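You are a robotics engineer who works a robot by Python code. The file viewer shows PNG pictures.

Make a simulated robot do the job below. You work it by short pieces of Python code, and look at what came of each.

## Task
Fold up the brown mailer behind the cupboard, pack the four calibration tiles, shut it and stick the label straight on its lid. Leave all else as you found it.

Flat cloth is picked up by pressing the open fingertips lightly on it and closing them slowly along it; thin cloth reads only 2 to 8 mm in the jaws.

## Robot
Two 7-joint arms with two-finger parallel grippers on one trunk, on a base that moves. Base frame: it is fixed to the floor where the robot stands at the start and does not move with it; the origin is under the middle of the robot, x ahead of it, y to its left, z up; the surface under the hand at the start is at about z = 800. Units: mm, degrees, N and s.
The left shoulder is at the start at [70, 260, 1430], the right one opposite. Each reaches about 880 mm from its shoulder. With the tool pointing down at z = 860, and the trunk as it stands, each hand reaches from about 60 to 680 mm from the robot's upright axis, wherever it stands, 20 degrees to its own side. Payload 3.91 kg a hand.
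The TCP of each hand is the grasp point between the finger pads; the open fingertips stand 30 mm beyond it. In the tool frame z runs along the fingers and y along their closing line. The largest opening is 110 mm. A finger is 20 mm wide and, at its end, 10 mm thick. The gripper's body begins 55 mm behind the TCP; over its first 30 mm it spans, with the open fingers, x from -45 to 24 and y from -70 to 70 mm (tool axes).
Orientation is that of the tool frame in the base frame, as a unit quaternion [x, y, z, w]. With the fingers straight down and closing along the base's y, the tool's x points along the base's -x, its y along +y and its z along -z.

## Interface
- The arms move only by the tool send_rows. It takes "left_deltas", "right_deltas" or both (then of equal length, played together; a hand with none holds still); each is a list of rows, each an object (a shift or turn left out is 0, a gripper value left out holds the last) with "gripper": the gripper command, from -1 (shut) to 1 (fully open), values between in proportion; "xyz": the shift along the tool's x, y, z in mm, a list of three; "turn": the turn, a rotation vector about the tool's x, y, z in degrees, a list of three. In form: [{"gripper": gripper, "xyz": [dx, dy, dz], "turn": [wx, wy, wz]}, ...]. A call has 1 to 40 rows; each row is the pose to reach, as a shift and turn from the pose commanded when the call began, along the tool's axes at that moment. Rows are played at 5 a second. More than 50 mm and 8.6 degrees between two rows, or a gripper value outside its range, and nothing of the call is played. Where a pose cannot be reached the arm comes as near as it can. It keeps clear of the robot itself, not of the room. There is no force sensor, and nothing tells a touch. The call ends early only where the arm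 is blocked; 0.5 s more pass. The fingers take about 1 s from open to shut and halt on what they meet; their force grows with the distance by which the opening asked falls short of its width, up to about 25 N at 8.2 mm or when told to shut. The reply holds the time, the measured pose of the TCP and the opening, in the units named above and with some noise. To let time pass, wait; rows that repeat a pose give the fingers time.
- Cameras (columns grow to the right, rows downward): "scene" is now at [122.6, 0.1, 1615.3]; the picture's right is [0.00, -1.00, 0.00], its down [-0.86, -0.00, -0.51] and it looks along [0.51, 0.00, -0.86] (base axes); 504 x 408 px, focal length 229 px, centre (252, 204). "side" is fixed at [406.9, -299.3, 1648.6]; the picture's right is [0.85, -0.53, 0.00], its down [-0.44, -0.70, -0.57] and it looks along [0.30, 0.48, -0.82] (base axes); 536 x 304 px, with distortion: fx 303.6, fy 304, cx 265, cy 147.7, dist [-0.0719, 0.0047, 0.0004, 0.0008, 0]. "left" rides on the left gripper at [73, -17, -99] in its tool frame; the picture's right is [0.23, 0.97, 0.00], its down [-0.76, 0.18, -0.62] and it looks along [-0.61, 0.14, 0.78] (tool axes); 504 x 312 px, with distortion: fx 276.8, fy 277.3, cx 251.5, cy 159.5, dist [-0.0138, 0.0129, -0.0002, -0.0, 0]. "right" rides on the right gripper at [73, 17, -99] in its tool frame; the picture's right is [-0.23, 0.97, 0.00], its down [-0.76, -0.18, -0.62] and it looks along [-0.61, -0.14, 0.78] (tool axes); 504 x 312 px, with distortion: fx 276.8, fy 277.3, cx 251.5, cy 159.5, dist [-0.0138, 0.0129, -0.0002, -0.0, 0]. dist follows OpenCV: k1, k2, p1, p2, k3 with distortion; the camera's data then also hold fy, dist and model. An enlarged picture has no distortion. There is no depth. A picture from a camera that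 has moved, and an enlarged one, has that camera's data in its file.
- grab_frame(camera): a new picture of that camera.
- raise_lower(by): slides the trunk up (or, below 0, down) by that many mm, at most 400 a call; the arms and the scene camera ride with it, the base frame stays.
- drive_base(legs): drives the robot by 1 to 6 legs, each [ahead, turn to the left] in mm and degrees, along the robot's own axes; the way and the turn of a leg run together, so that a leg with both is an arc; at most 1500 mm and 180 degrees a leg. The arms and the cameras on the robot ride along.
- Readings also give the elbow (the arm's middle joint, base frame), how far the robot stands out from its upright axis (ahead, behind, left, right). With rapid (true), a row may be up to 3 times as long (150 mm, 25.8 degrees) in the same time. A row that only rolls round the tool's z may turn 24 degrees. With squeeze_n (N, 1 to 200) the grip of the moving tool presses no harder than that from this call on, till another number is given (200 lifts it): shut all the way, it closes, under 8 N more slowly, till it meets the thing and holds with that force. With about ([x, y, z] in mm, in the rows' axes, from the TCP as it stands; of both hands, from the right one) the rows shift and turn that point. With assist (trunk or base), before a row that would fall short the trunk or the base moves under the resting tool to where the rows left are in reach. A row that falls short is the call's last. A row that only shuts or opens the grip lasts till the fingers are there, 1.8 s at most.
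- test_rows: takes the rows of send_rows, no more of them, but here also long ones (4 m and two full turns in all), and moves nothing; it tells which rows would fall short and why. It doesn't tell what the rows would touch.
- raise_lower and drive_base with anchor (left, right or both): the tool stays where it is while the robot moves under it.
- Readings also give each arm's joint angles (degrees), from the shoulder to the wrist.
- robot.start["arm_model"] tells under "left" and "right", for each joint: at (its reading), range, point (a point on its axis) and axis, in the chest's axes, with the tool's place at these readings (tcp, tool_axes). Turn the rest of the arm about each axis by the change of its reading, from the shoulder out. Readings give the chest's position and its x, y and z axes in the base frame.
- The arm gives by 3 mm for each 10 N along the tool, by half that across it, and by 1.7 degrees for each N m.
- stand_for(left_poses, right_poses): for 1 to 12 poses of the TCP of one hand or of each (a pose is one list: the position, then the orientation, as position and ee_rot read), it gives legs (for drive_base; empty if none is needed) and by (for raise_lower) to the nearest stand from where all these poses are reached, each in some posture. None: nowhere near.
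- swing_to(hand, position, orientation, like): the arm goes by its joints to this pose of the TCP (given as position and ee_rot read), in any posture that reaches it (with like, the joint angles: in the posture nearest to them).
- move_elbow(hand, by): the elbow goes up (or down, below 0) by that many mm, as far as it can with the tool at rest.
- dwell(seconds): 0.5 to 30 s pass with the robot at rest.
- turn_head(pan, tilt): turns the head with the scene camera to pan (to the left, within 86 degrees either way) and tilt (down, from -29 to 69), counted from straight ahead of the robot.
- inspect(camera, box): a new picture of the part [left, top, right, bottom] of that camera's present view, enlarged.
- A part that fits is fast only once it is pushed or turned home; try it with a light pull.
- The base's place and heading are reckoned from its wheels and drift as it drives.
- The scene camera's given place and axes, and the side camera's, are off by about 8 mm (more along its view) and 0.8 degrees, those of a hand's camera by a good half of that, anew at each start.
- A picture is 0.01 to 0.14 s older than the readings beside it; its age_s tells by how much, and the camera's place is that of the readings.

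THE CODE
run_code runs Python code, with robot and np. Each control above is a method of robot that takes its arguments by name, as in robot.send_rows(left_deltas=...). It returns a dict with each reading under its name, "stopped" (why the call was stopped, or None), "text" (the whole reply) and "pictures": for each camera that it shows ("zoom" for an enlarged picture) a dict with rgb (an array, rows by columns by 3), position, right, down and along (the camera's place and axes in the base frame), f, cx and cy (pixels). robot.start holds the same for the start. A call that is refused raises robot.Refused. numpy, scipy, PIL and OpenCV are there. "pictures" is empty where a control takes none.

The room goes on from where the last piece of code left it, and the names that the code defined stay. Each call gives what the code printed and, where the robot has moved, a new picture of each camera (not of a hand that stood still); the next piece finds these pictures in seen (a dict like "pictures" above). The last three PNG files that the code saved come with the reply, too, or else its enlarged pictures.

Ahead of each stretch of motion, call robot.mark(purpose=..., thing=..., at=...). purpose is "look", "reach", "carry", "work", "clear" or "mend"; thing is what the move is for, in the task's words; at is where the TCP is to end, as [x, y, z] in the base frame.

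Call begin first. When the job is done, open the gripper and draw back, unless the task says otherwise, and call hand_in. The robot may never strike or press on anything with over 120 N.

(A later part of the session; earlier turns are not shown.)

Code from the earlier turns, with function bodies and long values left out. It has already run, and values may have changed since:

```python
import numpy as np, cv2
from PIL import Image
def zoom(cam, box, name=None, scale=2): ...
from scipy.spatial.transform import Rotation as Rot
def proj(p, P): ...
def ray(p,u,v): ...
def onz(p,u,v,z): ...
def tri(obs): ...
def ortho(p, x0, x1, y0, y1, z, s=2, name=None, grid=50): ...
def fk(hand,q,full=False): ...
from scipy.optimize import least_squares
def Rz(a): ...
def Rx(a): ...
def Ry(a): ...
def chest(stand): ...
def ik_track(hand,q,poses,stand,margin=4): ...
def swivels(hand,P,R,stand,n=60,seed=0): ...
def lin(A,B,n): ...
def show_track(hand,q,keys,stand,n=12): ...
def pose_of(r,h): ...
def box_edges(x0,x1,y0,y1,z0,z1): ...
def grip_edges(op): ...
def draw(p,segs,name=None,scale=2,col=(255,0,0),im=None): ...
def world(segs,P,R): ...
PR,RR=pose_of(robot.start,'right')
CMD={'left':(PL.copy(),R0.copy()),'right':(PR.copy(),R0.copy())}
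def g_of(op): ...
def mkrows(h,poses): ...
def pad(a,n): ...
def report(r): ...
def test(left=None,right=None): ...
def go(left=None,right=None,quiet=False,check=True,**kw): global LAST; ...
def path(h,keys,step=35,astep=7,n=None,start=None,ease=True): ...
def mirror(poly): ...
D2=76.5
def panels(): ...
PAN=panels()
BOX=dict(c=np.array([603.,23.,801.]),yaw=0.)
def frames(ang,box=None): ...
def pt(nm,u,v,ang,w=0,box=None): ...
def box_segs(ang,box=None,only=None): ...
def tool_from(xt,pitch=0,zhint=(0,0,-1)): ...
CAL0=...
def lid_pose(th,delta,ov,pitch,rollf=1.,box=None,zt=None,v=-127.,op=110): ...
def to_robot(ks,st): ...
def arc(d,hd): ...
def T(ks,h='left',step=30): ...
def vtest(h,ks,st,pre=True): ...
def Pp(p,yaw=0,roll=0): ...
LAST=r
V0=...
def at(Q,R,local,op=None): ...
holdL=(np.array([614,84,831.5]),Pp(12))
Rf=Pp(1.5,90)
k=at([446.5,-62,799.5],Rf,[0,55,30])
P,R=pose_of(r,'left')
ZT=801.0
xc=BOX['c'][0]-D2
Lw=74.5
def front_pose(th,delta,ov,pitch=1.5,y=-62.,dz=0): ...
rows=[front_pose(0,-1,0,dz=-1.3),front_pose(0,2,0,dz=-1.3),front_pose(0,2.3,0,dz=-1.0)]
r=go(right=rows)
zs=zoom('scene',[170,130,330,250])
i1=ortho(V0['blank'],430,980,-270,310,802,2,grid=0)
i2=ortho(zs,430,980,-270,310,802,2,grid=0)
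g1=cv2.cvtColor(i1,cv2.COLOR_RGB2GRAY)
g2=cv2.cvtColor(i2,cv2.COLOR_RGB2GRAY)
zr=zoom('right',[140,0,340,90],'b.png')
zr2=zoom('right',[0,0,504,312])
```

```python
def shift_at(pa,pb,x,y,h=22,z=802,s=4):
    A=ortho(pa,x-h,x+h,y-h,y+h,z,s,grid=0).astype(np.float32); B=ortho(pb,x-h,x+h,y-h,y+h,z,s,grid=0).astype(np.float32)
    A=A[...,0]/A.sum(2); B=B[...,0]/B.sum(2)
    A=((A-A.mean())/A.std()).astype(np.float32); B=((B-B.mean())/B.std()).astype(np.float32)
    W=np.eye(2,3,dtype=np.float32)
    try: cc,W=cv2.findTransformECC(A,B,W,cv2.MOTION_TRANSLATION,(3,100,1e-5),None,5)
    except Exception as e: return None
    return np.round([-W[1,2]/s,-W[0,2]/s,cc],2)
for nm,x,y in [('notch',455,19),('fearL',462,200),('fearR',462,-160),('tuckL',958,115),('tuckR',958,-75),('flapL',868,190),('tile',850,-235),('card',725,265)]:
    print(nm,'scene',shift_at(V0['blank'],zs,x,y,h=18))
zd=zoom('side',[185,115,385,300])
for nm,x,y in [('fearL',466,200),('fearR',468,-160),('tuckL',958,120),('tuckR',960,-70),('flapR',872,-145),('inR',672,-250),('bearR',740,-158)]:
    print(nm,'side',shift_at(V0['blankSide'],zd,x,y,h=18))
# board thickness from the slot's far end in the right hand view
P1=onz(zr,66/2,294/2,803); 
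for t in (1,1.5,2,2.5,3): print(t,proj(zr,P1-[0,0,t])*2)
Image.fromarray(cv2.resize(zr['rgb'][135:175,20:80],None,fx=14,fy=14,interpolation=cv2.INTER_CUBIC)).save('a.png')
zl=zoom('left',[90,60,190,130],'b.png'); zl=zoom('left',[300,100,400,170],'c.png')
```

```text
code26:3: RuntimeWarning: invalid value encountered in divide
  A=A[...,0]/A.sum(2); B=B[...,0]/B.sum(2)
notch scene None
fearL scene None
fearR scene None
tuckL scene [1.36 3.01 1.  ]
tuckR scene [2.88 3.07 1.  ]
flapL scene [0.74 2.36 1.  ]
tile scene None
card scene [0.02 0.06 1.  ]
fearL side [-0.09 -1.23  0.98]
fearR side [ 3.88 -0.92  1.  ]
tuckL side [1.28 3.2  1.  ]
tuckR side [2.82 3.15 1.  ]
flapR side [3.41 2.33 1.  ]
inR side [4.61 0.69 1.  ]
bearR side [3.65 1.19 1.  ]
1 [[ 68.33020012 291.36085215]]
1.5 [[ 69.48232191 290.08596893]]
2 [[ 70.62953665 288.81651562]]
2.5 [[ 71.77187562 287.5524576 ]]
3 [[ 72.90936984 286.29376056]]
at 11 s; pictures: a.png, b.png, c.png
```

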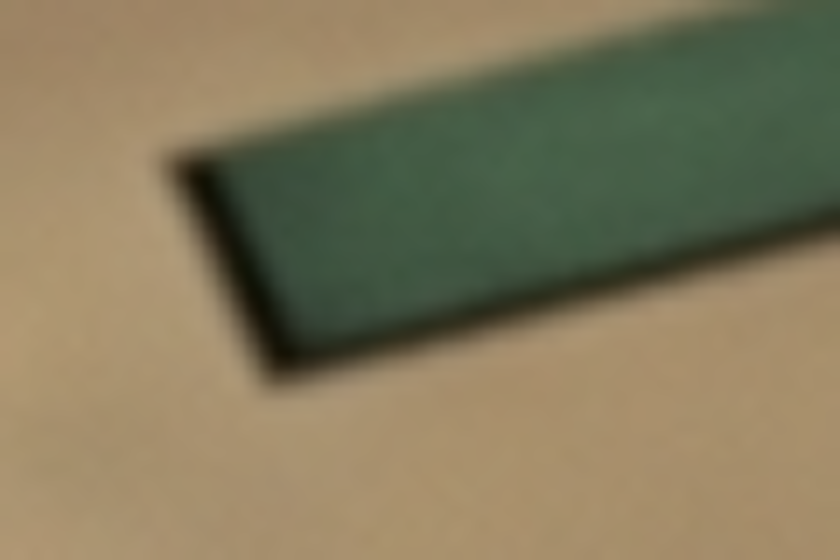

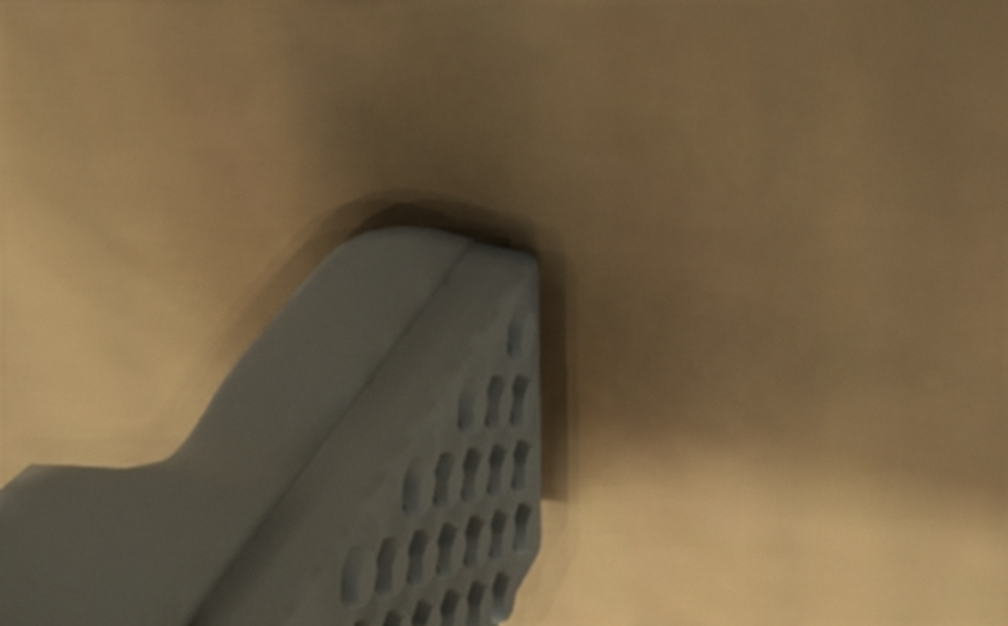

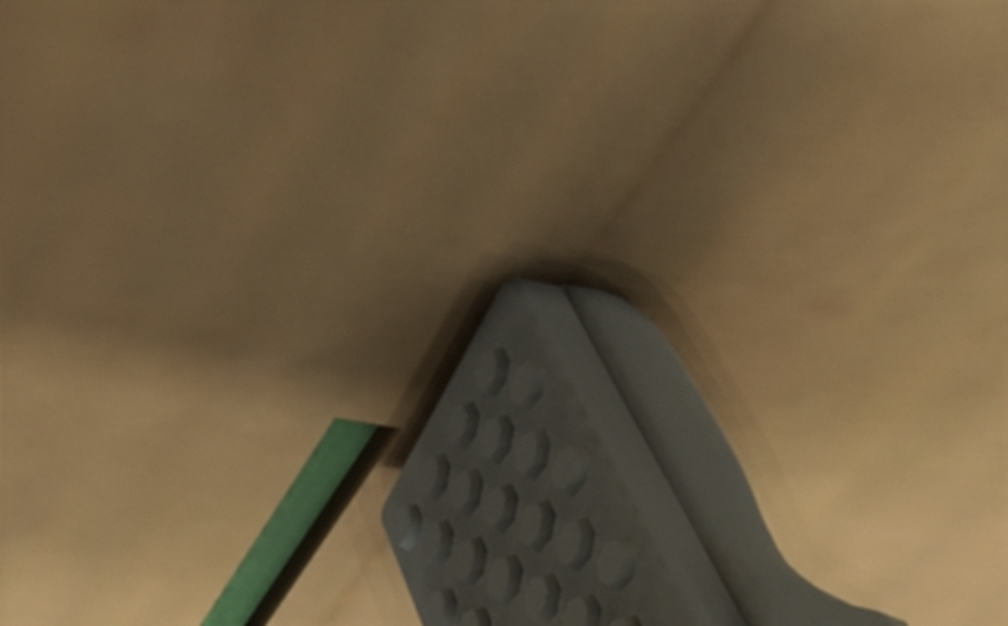

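```python
BOX['c']=np.array([604.9,23.1,802.]); BOX['yaw']=0.5
edge_x=pt('front',-151,-85,{})[0]; print('edge',edge_x)
holdL=(np.array([614,84,828.5]),Pp(12))
k0=at([500,-62,850],Rf,[0,55,30]); k1=at([edge_x-4,-62,815],Rf,[0,55,30]); k2=at([edge_x-4,-62,798.5],Rf,[0,55,30])
robot.mark(purpose='mend',thing='brown mailer, front wall edge',at=k2[0].tolist())
pr=path('right',[k0,k1,k2],n=9)
r=go(left=path('left',[holdL],n=4),right=pr)
P,R=pose_of(r,'right'); print('near tip',P+R@[0,55,30],'far tip',P+R@[0,-55,30])
P,R=pose_of(r,'left'); print('left tips',P+R@[10,55,30],P+R@[10,-55,30])
z=zoom('right',[320,60,420,140],'a.png')
```

```text
edge 454.6475051346719
left at [614.1  83.5 834.9] off cmd [ 0.1 -0.5  6.4] rot off [-0.1  0.2  0.1] open 109.9 q [ 36. -12. -17.  34.   7. -60.  15.] elbow [ 309.  174. 1149.]
right at [502.9 -60.1 830.4] off cmd [-1.9  1.9  0.5] rot off [-0.2  0.2 -0.2] open 109.5 q [ 21.  -8. -24.  60.  -4. -82. -60.] elbow [ 230. -194. 1091.]
t 12.9 stopped None chest [-2.5, 0.4, 1431.1]
near tip [448.59301781 -60.03200844 799.16304972] far tip [558.56441295 -60.33962074 801.65255293]
left tips [610.35925911 138.42434811 803.36711491] [610.55537438  28.42478783 803.60852138]
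at 13 s; pictures: scene, right, side, a.png
```

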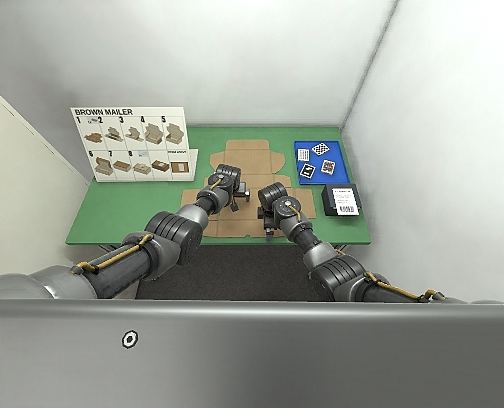

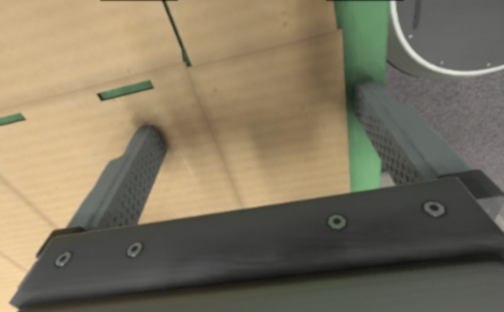

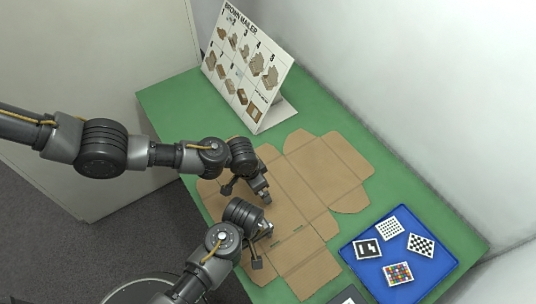

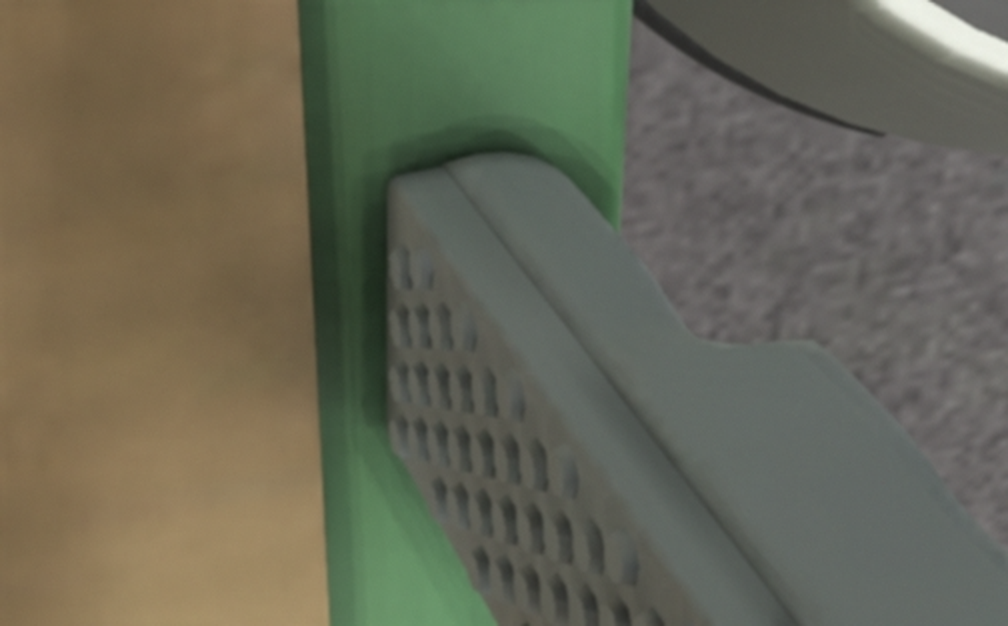

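```python
z0=zoom('right',[0,0,504,312]); zd0=zoom('side',[185,115,385,300])
P0=CMD['right'][0].copy()
robot.mark(purpose='work',thing='brown mailer, front wall edge',at=(P0+[7,0,-1.2]).tolist())
r=go(right=[(P0+[2,0,-1.2],Rf),(P0+[7,0,-1.2],Rf)])
P,R=pose_of(r,'right'); print('near tip',P+R@[0,55,30],'far tip',P+R@[0,-55,30])
z=zoom('right',[320,60,420,140],'a.png')
def shift_at(pa,pb,x,y,h=22,z=802,s=4):
    A=ortho(pa,x-h,x+h,y-h,y+h,z,s,grid=0).astype(np.float32)+1; B=ortho(pb,x-h,x+h,y-h,y+h,z,s,grid=0).astype(np.float32)+1
    A=A[...,0]/A.sum(2); B=B[...,0]/B.sum(2)
    A=((A-A.mean())/A.std()).astype(np.float32); B=((B-B.mean())/B.std()).astype(np.float32)
    W=np.eye(2,3,dtype=np.float32)
    try: cc,W=cv2.findTransformECC(A,B,W,cv2.MOTION_TRANSLATION,(3,100,1e-5),None,5)
    except Exception as e: return None
    return np.round([-W[1,2]/s,-W[0,2]/s,cc],2)
zd=zoom('side',[185,115,385,300])
for nm,x,y in [('fearR',468,-160),('tuckL',958,120),('tuckR',960,-70),('flapR',872,-145),('inR',672,-250),('bearR',740,-158)]:
    print(nm,'side',shift_at(zd0,zd,x,y,h=18))
```

```text
left at [614.2  83.6 835. ] off cmd [ 0.2 -0.4  6.5] rot off [-0.1  0.1  0.1] open 109.9 q [ 36. -12. -17.  34.   7. -60.  15.] elbow [ 309.  174. 1149.]
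right at [507.5 -60.4 831.3] off cmd [-4.3  1.6  2.6] rot off [-0.1  0.1 -0.2] open 110.2 q [ 22.  -8. -24.  59.  -4. -81. -60.] elbow [ 236. -193. 1093.]
t 13.7 stopped None chest [-2.7, 0.7, 1431.0]
near tip [453.23701988 -60.21167766 799.9871668 ] far tip [563.2042812  -60.67617147 802.63021127]
fearR side [ 0.32 -0.05  1.  ]
tuckL side [0.04 0.11 1.  ]
tuckR side [0.27 0.19 1.  ]
flapR side [0.44 0.11 1.  ]
inR side [0.31 0.05 1.  ]
bearR side [0.33 0.15 1.  ]
at 14 s; pictures: scene, right, side, a.png
```

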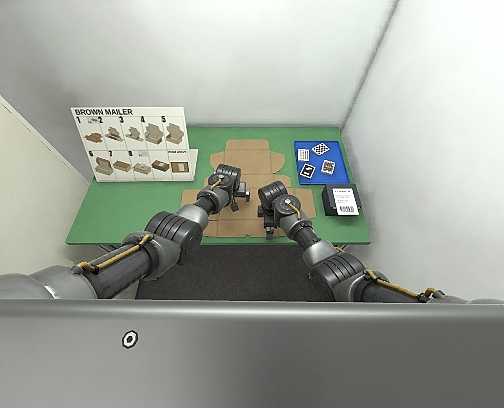

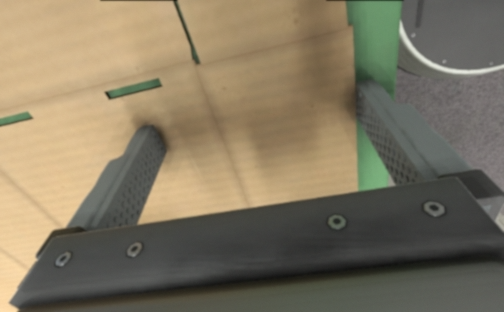

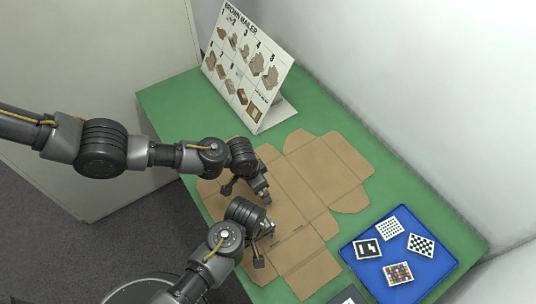

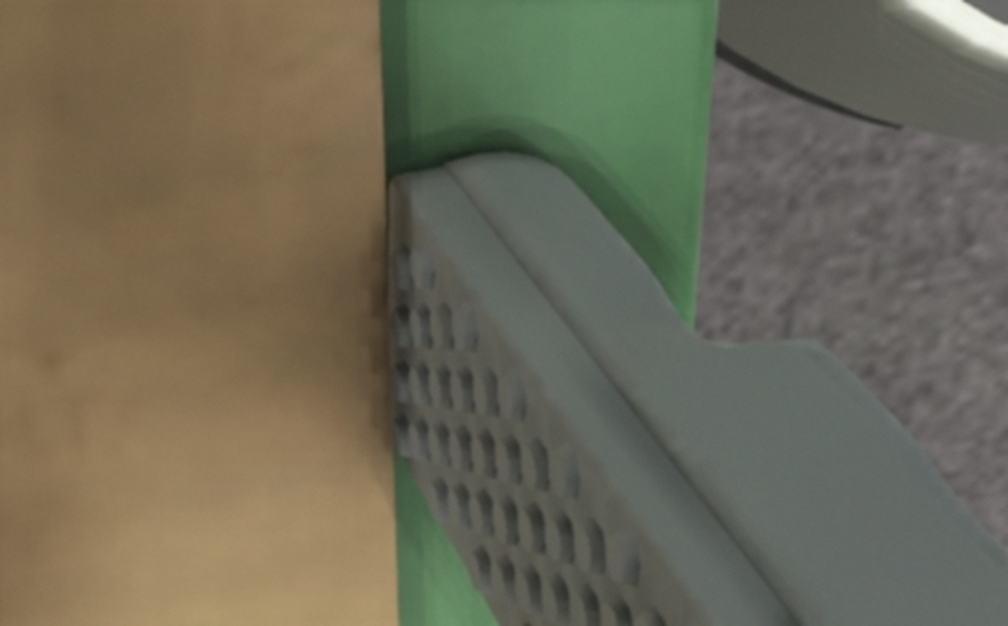

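```python
ZT=800.0
xc=530.0; ZC=ZT-1.2
def front_pose(th,delta,ov,pitch=1.5,y=-62.,dz=0):
    t=np.radians(th); r=Lw-delta
    return at([xc-r*np.cos(t),y,ZC+r*np.sin(t)-ov+dz],Pp(pitch,90),[0,55,30],110)
rows=[front_pose(th,d,ov) for th,d,ov in [(4,2.2,0),(12,2.2,0),(22,2.2,0),(32,2.2,0),(40,2.2,0)]]
robot.mark(purpose='work',thing='brown mailer, fold the front wall up',at=front_pose(106,18,0)[0].tolist())
r=go(right=rows)
z=zoom('right',[300,40,460,200],'a.png')
```

```text
left at [614.7  84.7 834.1] off cmd [0.7 0.7 5.6] rot off [ 0.1 -0.   0.4] open 109.8 q [ 36. -12. -17.  34.   7. -60.  15.] elbow [ 309.  174. 1149.]
right at [530.  -60.7 876.6] off cmd [ 1.2  1.3 -0.1] rot off [-0.2 -0.  -0.2] open 110.2 q [ 24.  -9. -22.  64.  -6. -88. -61.] elbow [ 243. -187. 1100.]
t 15.7 stopped None chest [-1.3, -0.1, 1429.6]
at 16 s; pictures: scene, right, side, a.png
```

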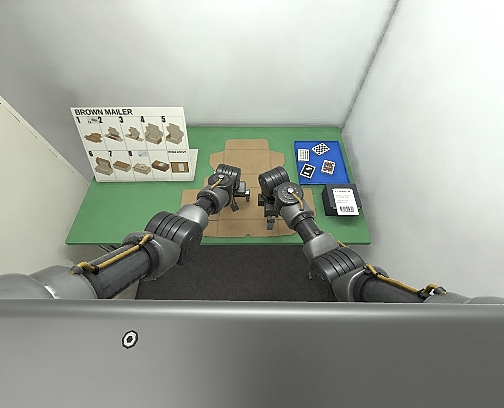

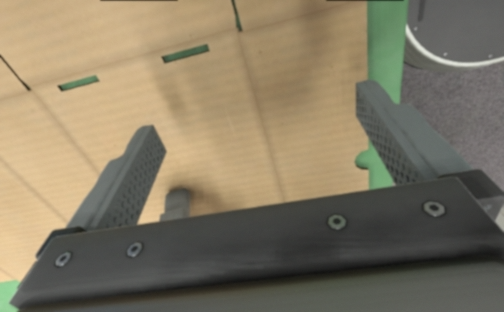

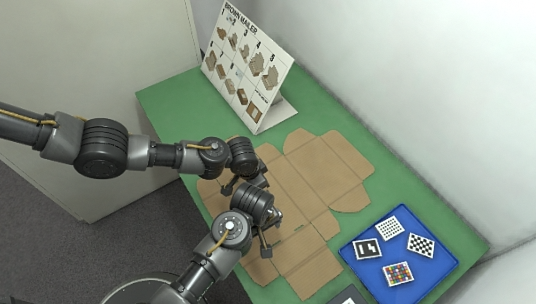

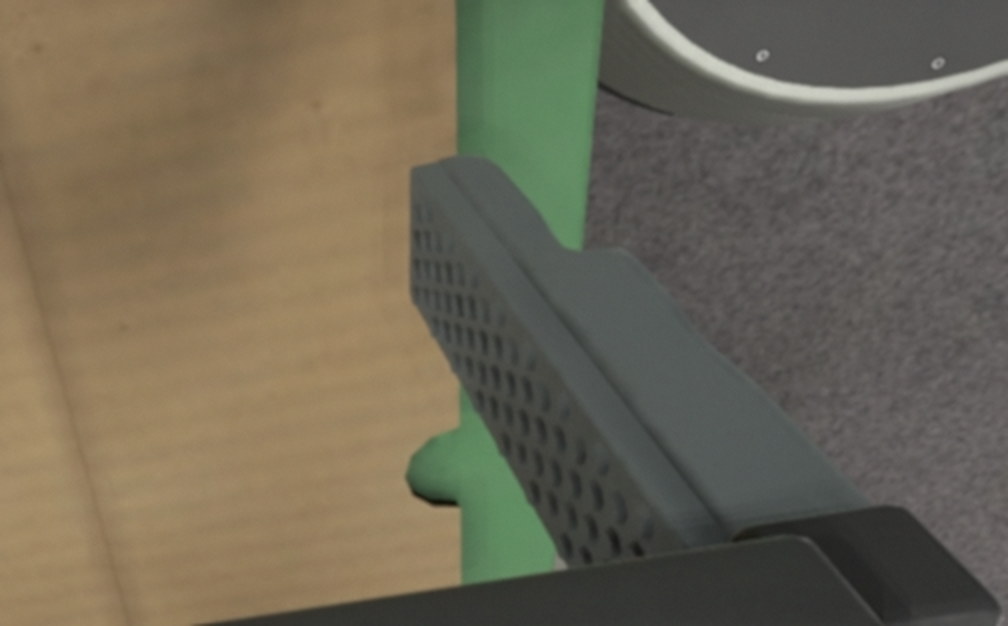

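```python
zd2=zoom('side',[185,115,385,300]); zs2=zoom('scene',[170,130,330,250])
for nm,x,y in [('fearL',468,200),('fearR',470,-160),('tuckL',958,120),('tuckR',960,-70),('flapR',874,-145),('inR',674,-250),('bearR',742,-158)]:
    print(nm,'side',shift_at(zd,zd2,x,y,h=18))
for nm,x,y in [('notch',457,19),('frontR',455,-90),('frontL',452,130),('tuckL',958,115),('tuckR',958,-75),('card',725,265)]:
    print(nm,'scene',shift_at(zs,zs2,x,y,h=18))
z=zoom('right',[0,0,504,312]); draw(z,box_segs({}),'a.png')
draw(zd2,box_segs({}),'b.png')
```

```text
fearL side [ 1.44 -0.82  0.99]
fearR side [ 3.07 -1.04  1.  ]
tuckL side [1.08 2.19 1.  ]
tuckR side [1.98 2.32 1.  ]
flapR side [2.79 1.92 1.  ]
inR side [3.69 0.34 1.  ]
bearR side [2.95 0.82 1.  ]
notch scene [ 2.08 -1.29  0.99]
frontR scene [ 2.9  -1.18  0.98]
frontL scene [ 0.78 -0.62  0.99]
tuckL scene [1.21 2.79 1.  ]
tuckR scene [2.71 2.8  1.  ]
card scene [-0.03  0.12  1.  ]
at 16 s; pictures: a.png, b.png
```

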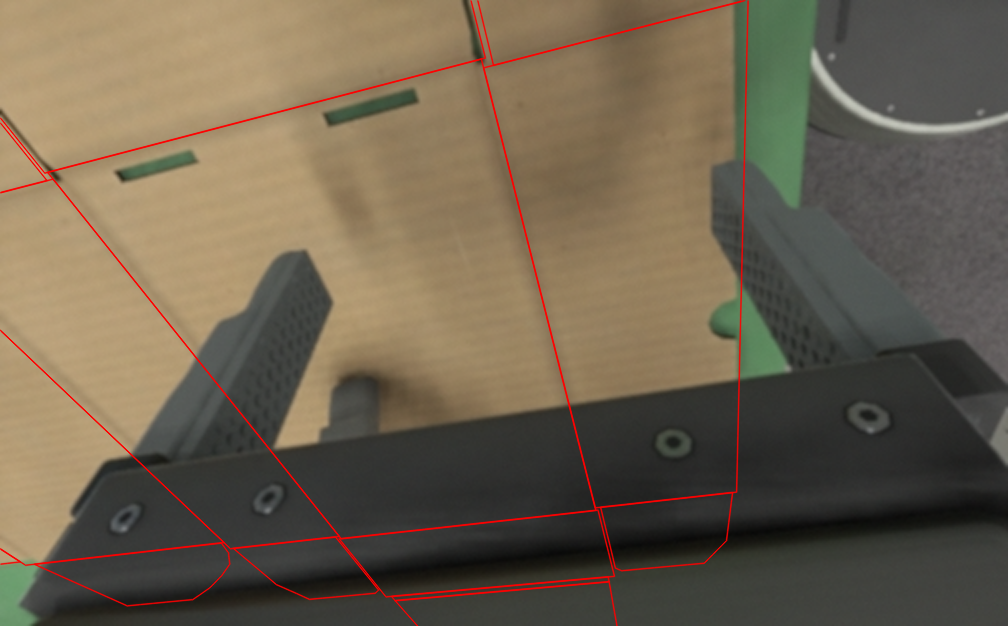

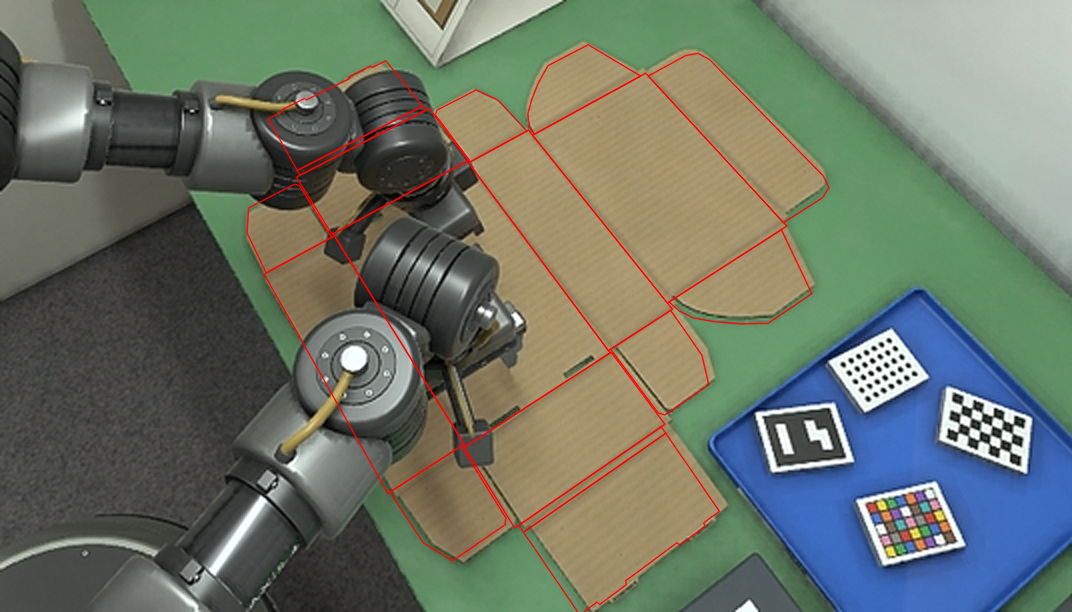

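```python
BOX['c']=np.array([606.,23.,801.]); BOX['yaw']=0.97; XE=434.3
PLh=CMD['left'][0]
tL=(np.array([614-142.5,84,831.5]),Rz(-0.6)@Pp(12))
pl=[(np.array([614,84,831.5]),Pp(12),110)]
pl+=path('left',[tL],start=pl[0],step=22)
Rf45=Pp(45,90)
E=np.array([312.,-62,800.])
pre=at(E+Rf45@np.array([0,8,-12.]),Rf45,[0,55,30],110)
mid=(np.array([440,-62,885.]),Pp(20,90),110)
pr=path('right',[mid,pre],n=len(pl)+2)
print(len(pl),len(pr),pre[0].round(1), 'lowest tip', min((k[0]+k[1]@[0,65,30])[2] for k in pr))
def fpose(th,ov,pitch,delta=0,xc=386.5,y=-62.,zc=801.):
    # wall edge on the near pad, ov mm above its tip
    t=np.radians(th); R=Pp(pitch,90)
    return at([xc-(Lw-delta)*np.cos(t),y,zc+(Lw-delta)*np.sin(t)],R,[0,55,30-ov],110)
sw=[fpose(0,22,45,-5),fpose(0,22,45,1),fpose(20,22,40,1),fpose(45,22,30,1),fpose(70,22,18,1),fpose(90,0,10,20),fpose(106,0,10,20)]
print(test(left=pl,right=pr+sw))
for k,l in zip(pr,pad(pl,len(pr))): print((k[0]+k[1]@[0,60,30]).round(0), round(l[0][0]-614+456))
```

```text
9 11 [315.5 -62.  862.9] lowest tip 795.7573593128808
every row is in reach
[457. -62. 845.] 456
[443. -62. 844.] 442
[426. -62. 842.] 425
[408. -62. 839.] 405
[390. -62. 835.] 385
[371. -62. 831.] 364
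[353. -62. 825.] 344
[336. -62. 818.] 327
[320. -62. 812.] 314
[306. -62. 805.] 314
[294. -62. 799.] 314
at 16 s; pictures: scene, side
```

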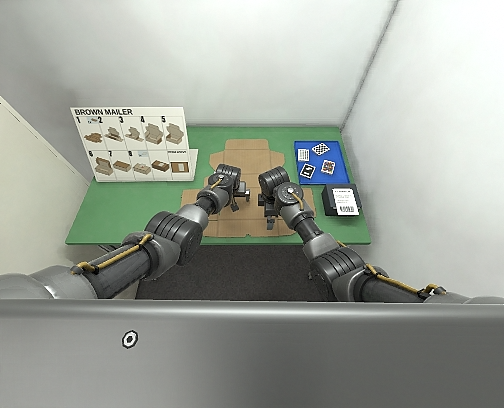

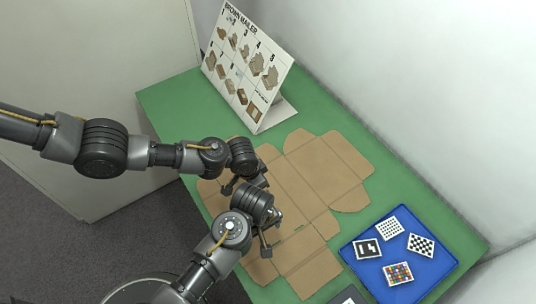

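```python
robot.mark(purpose='carry',thing='brown mailer, slide it over the table edge',at=tL[0].tolist())
r=go(left=pl,right=pr)
BOX['c']=np.array([463.5,23.,801.]); BOX['yaw']=0.3
zr=zoom('right',[0,0,504,312]); draw(zr,box_segs({}),'a.png')
zs=zoom('scene',[160,150,340,296]); draw(zs,box_segs({}),'b.png')
zd=zoom('side',[140,120,360,304]); draw(zd,box_segs({}),'c.png')
```

```text
left at [472.3  85.  833.7] off cmd [0.8 1.  2.2] rot off [-0.1 -0.1  0.1] open 109.9 q [ 10.  -3. -31.  78.  17. -76.  14.] elbow [ 161.  222. 1061.]
right at [314.8 -60.2 864.2] off cmd [-0.7  1.8  1.3] rot off [-0.3  0.2  0.1] open 110.2 q [  51.    1. -148.  100.   26.  -95.   32.] elbow [ 346. -250. 1170.]
t 19.1 stopped None chest [-1.0, 0.5, 1429.9]
at 19 s; pictures: scene, right, left, side, a.png, b.png, c.png
```

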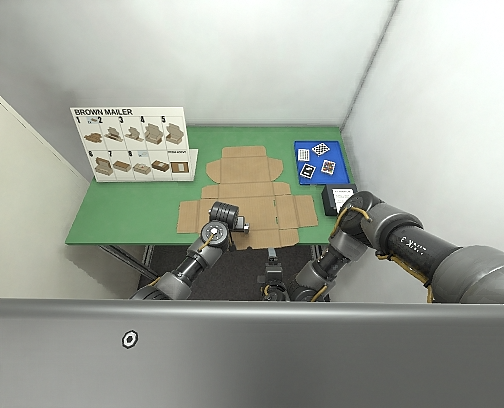

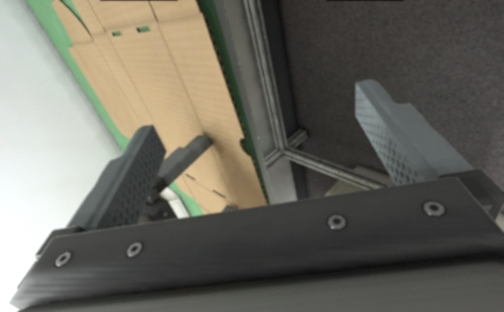

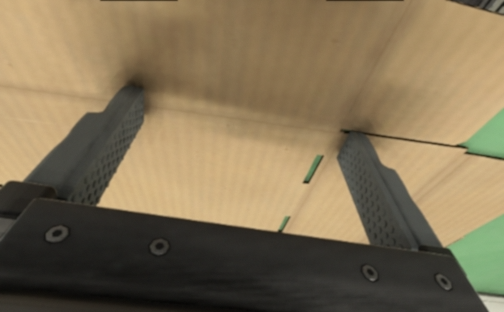

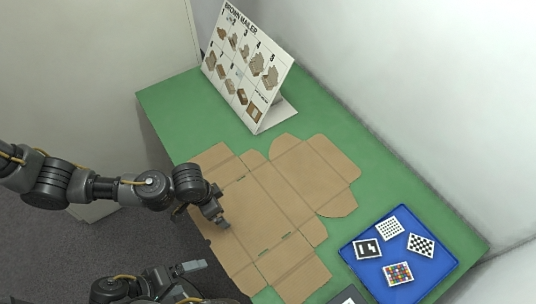

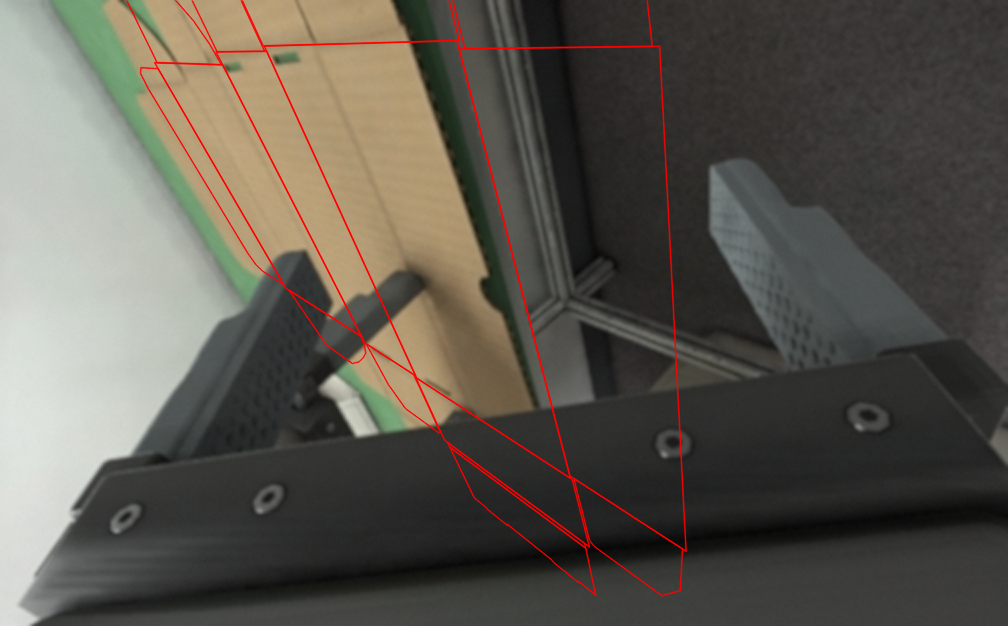

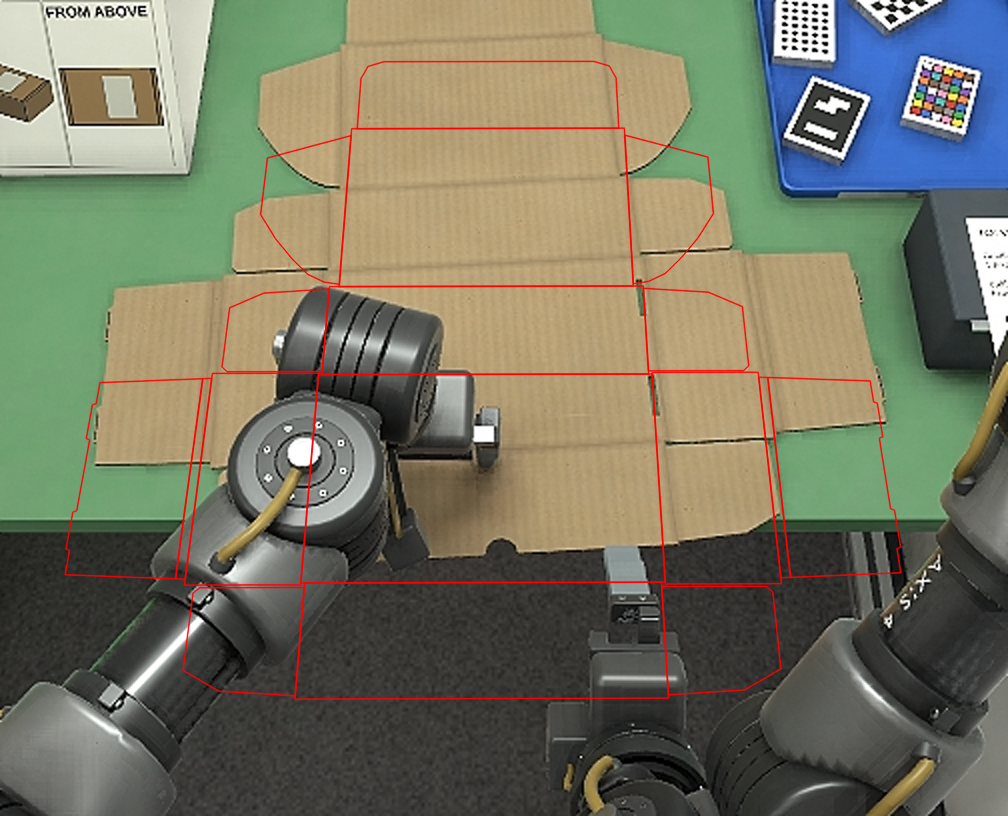

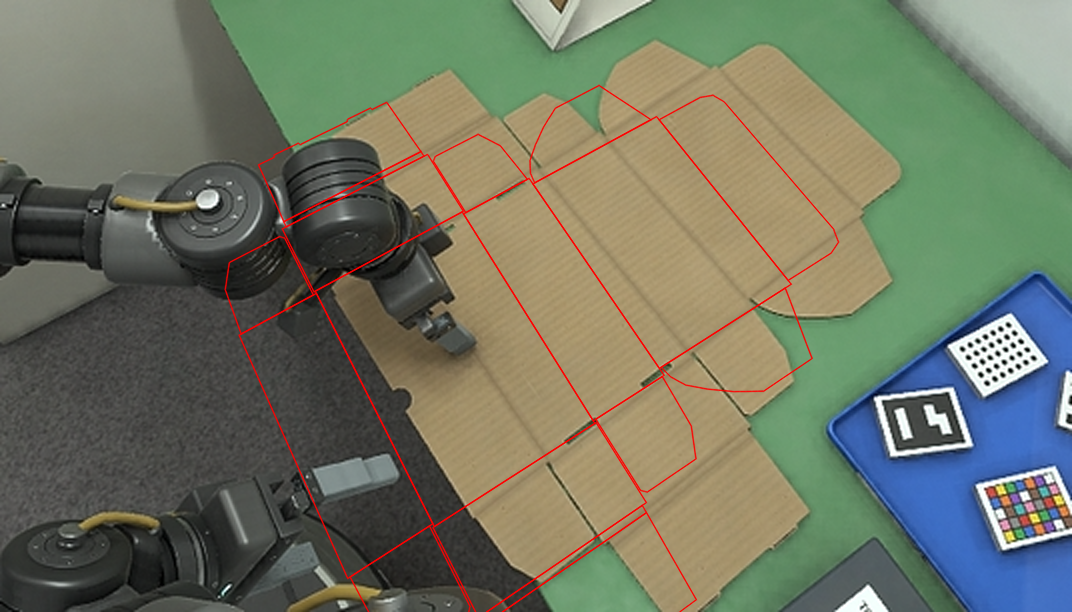

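```python
from scipy.ndimage import map_coordinates, gaussian_filter
CORR={}   # camera name -> (rotvec deg in camera axes, shift mm in camera axes)
def corr(p,name,c=None):
    c=CORR.get(name) if c is None else c
    if c is None: return p
    A=np.stack([p['right'],p['down'],p['along']],1).astype(float); q=dict(p)
    A2=A@Rot.from_rotvec(np.radians(c[:3])).as_matrix()
    q['position']=np.array(p['position'],float)+A@np.array(c[3:]); q['right'],q['down'],q['along']=A2[:,0],A2[:,1],A2[:,2]
    return q
def free_samples(names=None):
    S=[]
    for nm,(par,p,ax,poly) in PAN.items():
        if names and nm not in names: continue
        n=len(poly); cen=np.mean(poly,0)
        for i in range(n):
            a,b=np.array(poly[i]),np.array(poly[(i+1)%n]); L=np.linalg.norm(b-a)
            if L<12: continue
            d=(b-a)/L; nr=np.array([d[1],-d[0]]); nr*=np.sign(nr@((a+b)/2-cen))
            for t in np.arange(4,L-3,6):
                q=a+d*t; o=q+nr*6
                if any(cv2.pointPolygonTest(np.array(pp[3],np.float32),(float(o[0]),float(o[1])),False)>=0 for pp in PAN.values()): continue
                if nm=='front' and abs(q[1])<14: continue
                S.append((nm,q,nr))
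    return S
FS=free_samples()
def model_pts(S,ang,box,off=0,w=0.9):
    F=frames(ang,box); return np.array([F[nm][1]+F[nm][0]@np.array([q[0]+off*n[0],q[1]+off*n[1],w]) for nm,q,n in S])
def find_edges(p,S,ang,box,rng=6):
    im=p['rgb'].astype(float)+1; ch=gaussian_filter((im[...,0]-im[...,1])/ (im.sum(2))*3,0.6); br=gaussian_filter(im[...,0],0.6)
    a=proj(p,model_pts(S,ang,box)); b=proj(p,model_pts(S,ang,box,1.0)); out=[]
    ts=np.linspace(-rng,rng,int(rng*10)+1); H,W=ch.shape
    for i in range(len(S)):
        pts=a[i]+np.outer(ts,b[i]-a[i])
        if pts.min()<2 or pts[:,0].max()>W-3 or pts[:,1].max()>H-3: continue
        v=map_coordinates(br,[pts[:,1],pts[:,0]],order=1); c=map_coordinates(ch,[pts[:,1],pts[:,0]],order=1)
        if c[0]<0.08 or c[-1]>0.05: continue
        g=-np.gradient(v); j=np.argmax(g)
        if j in (0,len(ts)-1) or v[0]-v.min()<15: continue
        out.append((i,pts[j]))
    return out
def edge_res(p,S,E,ang,box):
    idx=[i for i,_ in E]; Ss=[S[i] for i in idx]; a=proj(p,model_pts(Ss,ang,box)); b=proj(p,model_pts(Ss,ang,box,1.0))
    F=frames(ang,box); tn=np.array([F[nm][1]+F[nm][0]@np.array([q[0]-n[1],q[1]+n[0],0.9]) for nm,q,n in Ss]); t=proj(p,tn)-a
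    nn=np.stack([t[:,1],-t[:,0]],1); nn/=np.linalg.norm(nn,axis=1)[:,None]
    return ((np.array([e for _,e in E])-a)*nn).sum(1)/np.abs(((b-a)*nn).sum(1))
B0=dict(c=[602.8,23.,801.],yaw=0.)
for nm,p in (('scene',V0['blank']),('side',V0['blankSide'])):
    c=np.zeros(6)
    for rng in (9,5,3):
        E=find_edges(corr(p,nm,c),FS,{},B0,rng)
        f=lambda x: np.r_[edge_res(corr(p,nm,x),FS,E,{},B0)/0.5*0.3, x[:3]/0.6, x[3:]/6]
        s=least_squares(f,c,loss='soft_l1'); c=s.x
    CORR[nm]=c; print(nm,len(E),c.round(2),'rms',np.median(np.abs(edge_res(corr(p,nm,c),FS,E,{},B0))).round(2))
def fit_box(views,ang,box,free=(),S=None,rngs=(12,6,3)):
    S=S or FS; x=np.r_[box['c'][0],box['c'][1],box['yaw'],[ang.get(k,0) for k in free]]
    def un(x):
        a=dict(ang); a.update({k:x[3+i] for i,k in enumerate(free)}); return a,dict(c=np.array([x[0],x[1],box['c'][2]]),yaw=x[2])
    for rng in rngs:
        Es=[find_edges(p,S,*un(x),rng) for p in views]
        s=least_squares(lambda x: np.concatenate([edge_res(p,S,E,*un(x)) for p,E in zip(views,Es) if E]),x,loss='soft_l1',f_scale=0.5); x=s.x
    print('fit',x.round(2),[len(E) for E in Es],'med',np.median(np.abs(s.fun)).round(2)); return un(x)
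def Z(cam,box): return corr(robot.inspect(camera=cam,box=box)['pictures']['zoom'],cam)
zs=Z('scene',[165,135,335,272]); zd=Z('side',[160,120,380,304])
_,BOX=fit_box([zs,zd],{},dict(c=[560,23,801],yaw=2.7))
draw(zs,box_segs({}),'a.png'); draw(zd,box_segs({}),'b.png')
pz=corr(CAL0['sceneR'],'scene'); draw(pz,world(grip_edges(110),PR,RR),'c.png')
```

```text
scene 237 [-0.17  0.25  0.12 -6.48 -5.19  0.42] rms 0.44
side 145 [-0.02  0.03  1.22  2.38 -0.32  3.69] rms 0.27
fit [559.59  23.41   3.32] [234, 145] med 0.51
at 19 s; pictures: a.png, b.png, c.png
```

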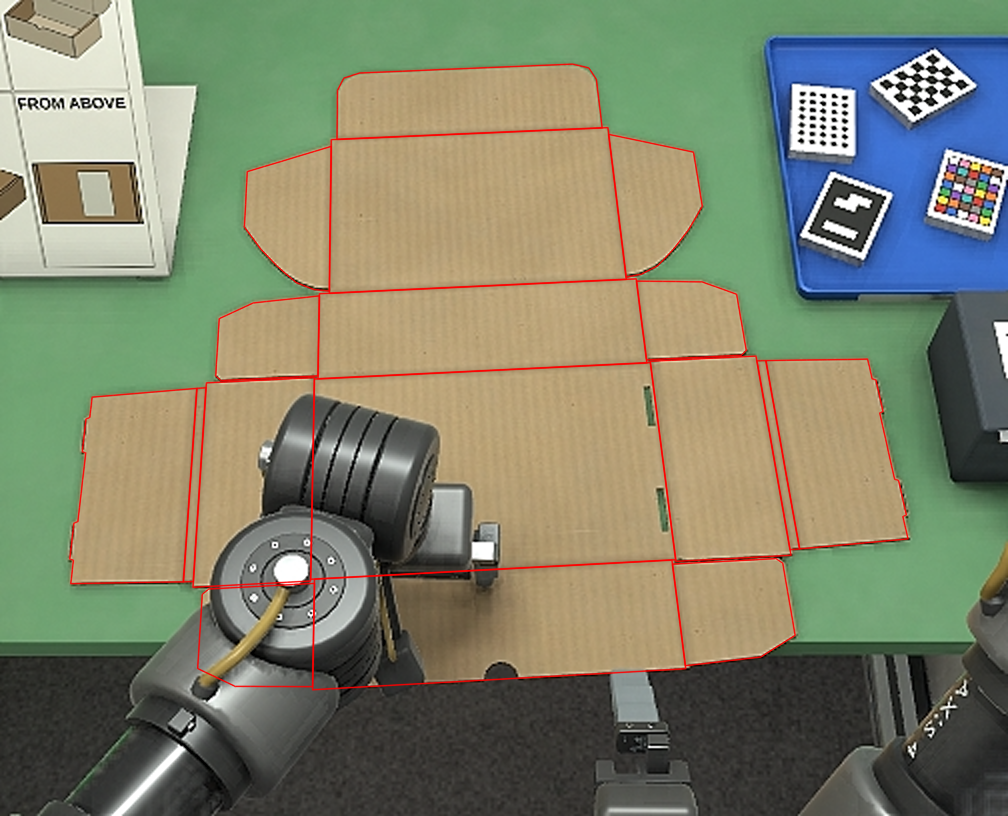

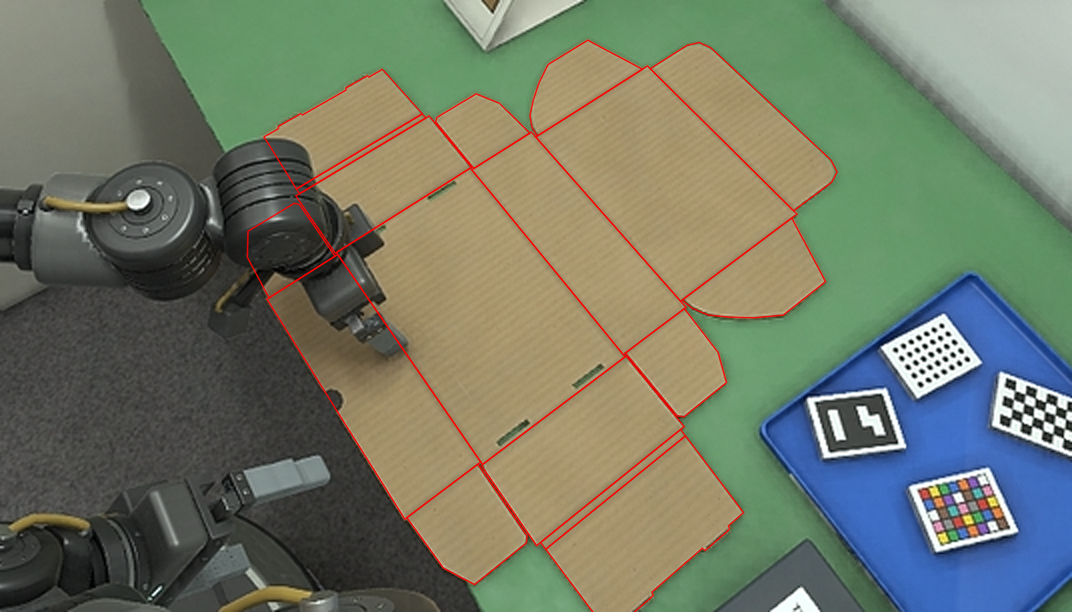

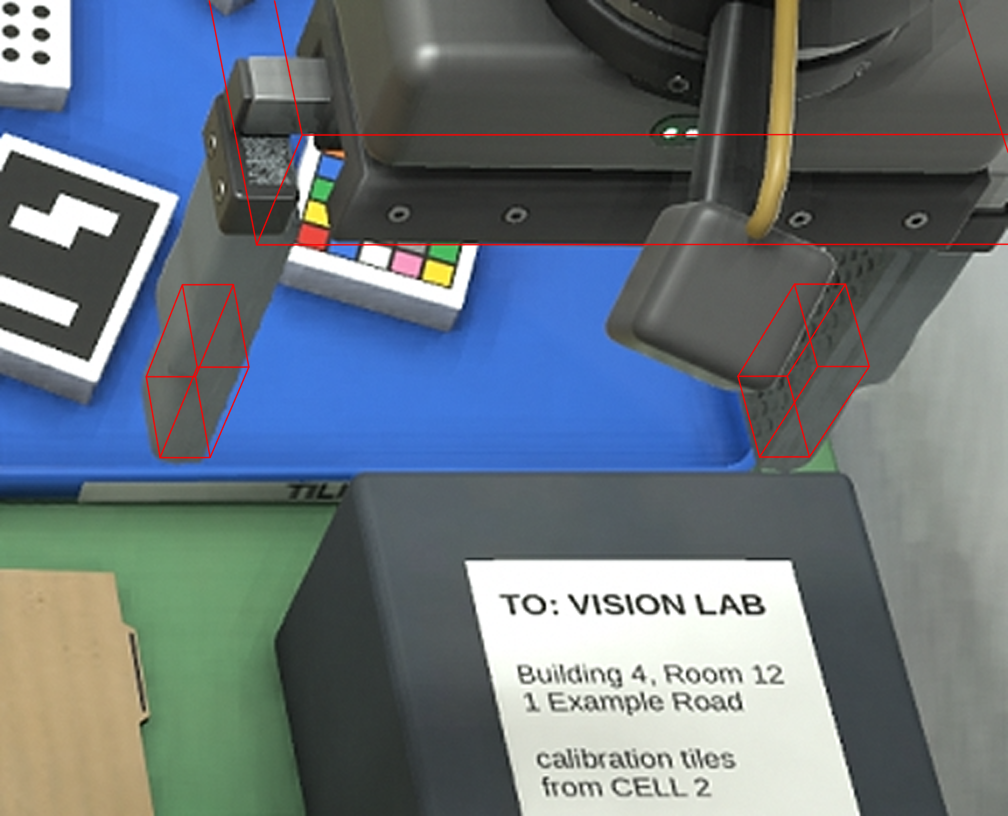

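```python
def Bp(u,v,w,box=None):
    box=box or BOX; return np.array(box['c'],float)+Rz(box['yaw'])@np.array([u,v,w],float)
def BR(R,box=None): return Rz((box or BOX)['yaw'])@R
VF=-80.
def fpose(th,ov,pitch,gap=0,op=32,box=None):
    # the wall's edge lies on the near pad, ov mm behind its tip
    t=np.radians(th); R=BR(Pp(pitch,90),box)
    return at(Bp(-D2-Lw*np.cos(t),VF,Lw*np.sin(t),box),R,[0,op/2-gap-1,30-ov],op)
def pinch_pose(phi,fold,box=None,depth=38,op=0):
    # base raised by phi about the back crease, front wall folded by fold, pinched depth mm deep
    a=np.radians(phi); el=np.radians(phi+fold)
    u=D2-2*D2*np.cos(a)-(Lw-depth+30)*np.cos(el); w=2*D2*np.sin(a)+(Lw-depth+30)*np.sin(el)
    return (Bp(u,VF,w,box),BR(Pp(90-phi-fold,90),box),op)
ap=[fpose(0,-25,45,6,50),fpose(0,14,45,4)]
sw=[fpose(10,15,45),fpose(25,20,42),fpose(42,28,37),fpose(60,38,30,0,20)]
for k in ap+sw: print(k[0].round(1),'tip',(k[0]+k[1]@[0,k[2]/2,30]).round(1),'far tip',(k[0]+k[1]@[0,-k[2]/2,30]).round(1))
B2=dict(c=np.array([463.,23.,801.]),yaw=0.)
rest=[pinch_pose(0,60),pinch_pose(0,60,B2),pinch_pose(20,45,B2),pinch_pose(45,25,B2),pinch_pose(68,8,B2),pinch_pose(35,45,B2),pinch_pose(0,90,B2),pinch_pose(0,110,B2)]
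print(test(right=ap+sw+rest))
holdB=(Bp(8,58,30.5),BR(Pp(12)),110)
print(test(left=[(holdB[0]+[0,0,15],holdB[1]),holdB]))
```

```text
[387.4 -66.7 852.6] tip [390.9 -66.5 813.7] far tip [426.2 -64.5 849.1]
[409.9 -65.4 820.1] tip [419.8 -64.8 787.6] far tip [442.4 -63.5 810.2]
[414.6 -65.1 835.1] tip [424.5 -64.6 802.6] far tip [447.1 -63.3 825.3]
[424.9 -64.5 850. ] tip [433.1 -64.1 817. ] far tip [456.8 -62.7 838.4]
[443.3 -63.5 861.5] tip [448.6 -63.2 827.9] far tip [474.1 -61.7 847.1]
[462.4 -62.4 863.1] tip [468.8 -62.  832.1] far tip [486.1 -61.  842.1]
every row is in reach
every row is in reach
at 19 s; pictures: scene, side
```

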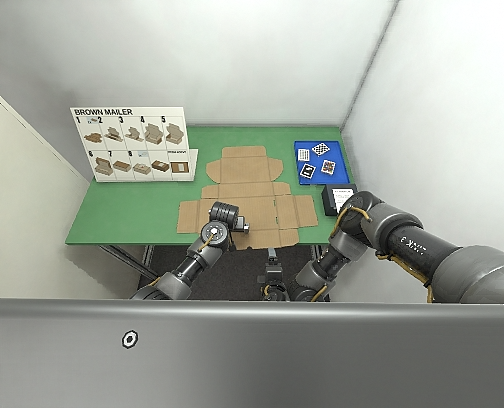

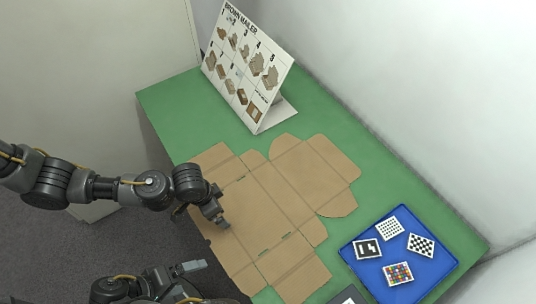

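```python
P0=CMD['left'][0]
pl=path('left',[(P0+[12,0,14],Pp(12)),(holdB[0]+[-12,0,14],holdB[1]),holdB],n=7)
pr=path('right',ap,n=7)
robot.mark(purpose='reach',thing='brown mailer, front wall',at=ap[-1][0].tolist())
r=go(left=pl,right=pr)
robot.mark(purpose='work',thing='brown mailer, fold the front wall up',at=sw[-1][0].tolist())
r=go(right=path('right',sw,step=14,astep=4))
A={'front':60}
zs=Z('scene',[165,135,335,272]); zd=Z('side',[160,120,380,304]); zr=Z('right',[0,0,504,312])
draw(zs,box_segs(A),'a.png'); draw(zd,box_segs(A),'b.png')
```

```text
left at [565.4  81.2 834.1] off cmd [ 1.2 -0.6  2.6] rot off [-0.1  0.2 -0.2] open 109.8 q [ 24. -10. -22.  54.  13. -69.  15.] elbow [ 248.  182. 1104.]
right at [411.2 -64.6 821.5] off cmd [1.3 0.8 1.4] rot off [-0.3 -0.   0.2] open 32.2 q [  50.    7. -136.   85.   12.  -74.   32.] elbow [ 346. -287. 1169.]
t 21.1 stopped None chest [-1.5, 0.5, 1429.7]
left at [567.2  79.7 836.6] off cmd [ 3.  -2.1  5.1] rot off [-0.1 -0.5  0.1] open 109.9 q [ 24. -10. -23.  54.  13. -69.  15.] elbow [ 245.  185. 1102.]
right at [461.2 -61.2 862.4] off cmd [-1.2  1.2 -0.7] rot off [-0.3  0.1  0.4] open 20.9 q [ 40.  17. -89.  88. -27. -67.  21.] elbow [ 305. -344. 1145.]
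t 23.0 stopped None chest [-1.5, 0.1, 1429.7]
at 23 s; pictures: scene, right, left, side, a.png, b.png
```

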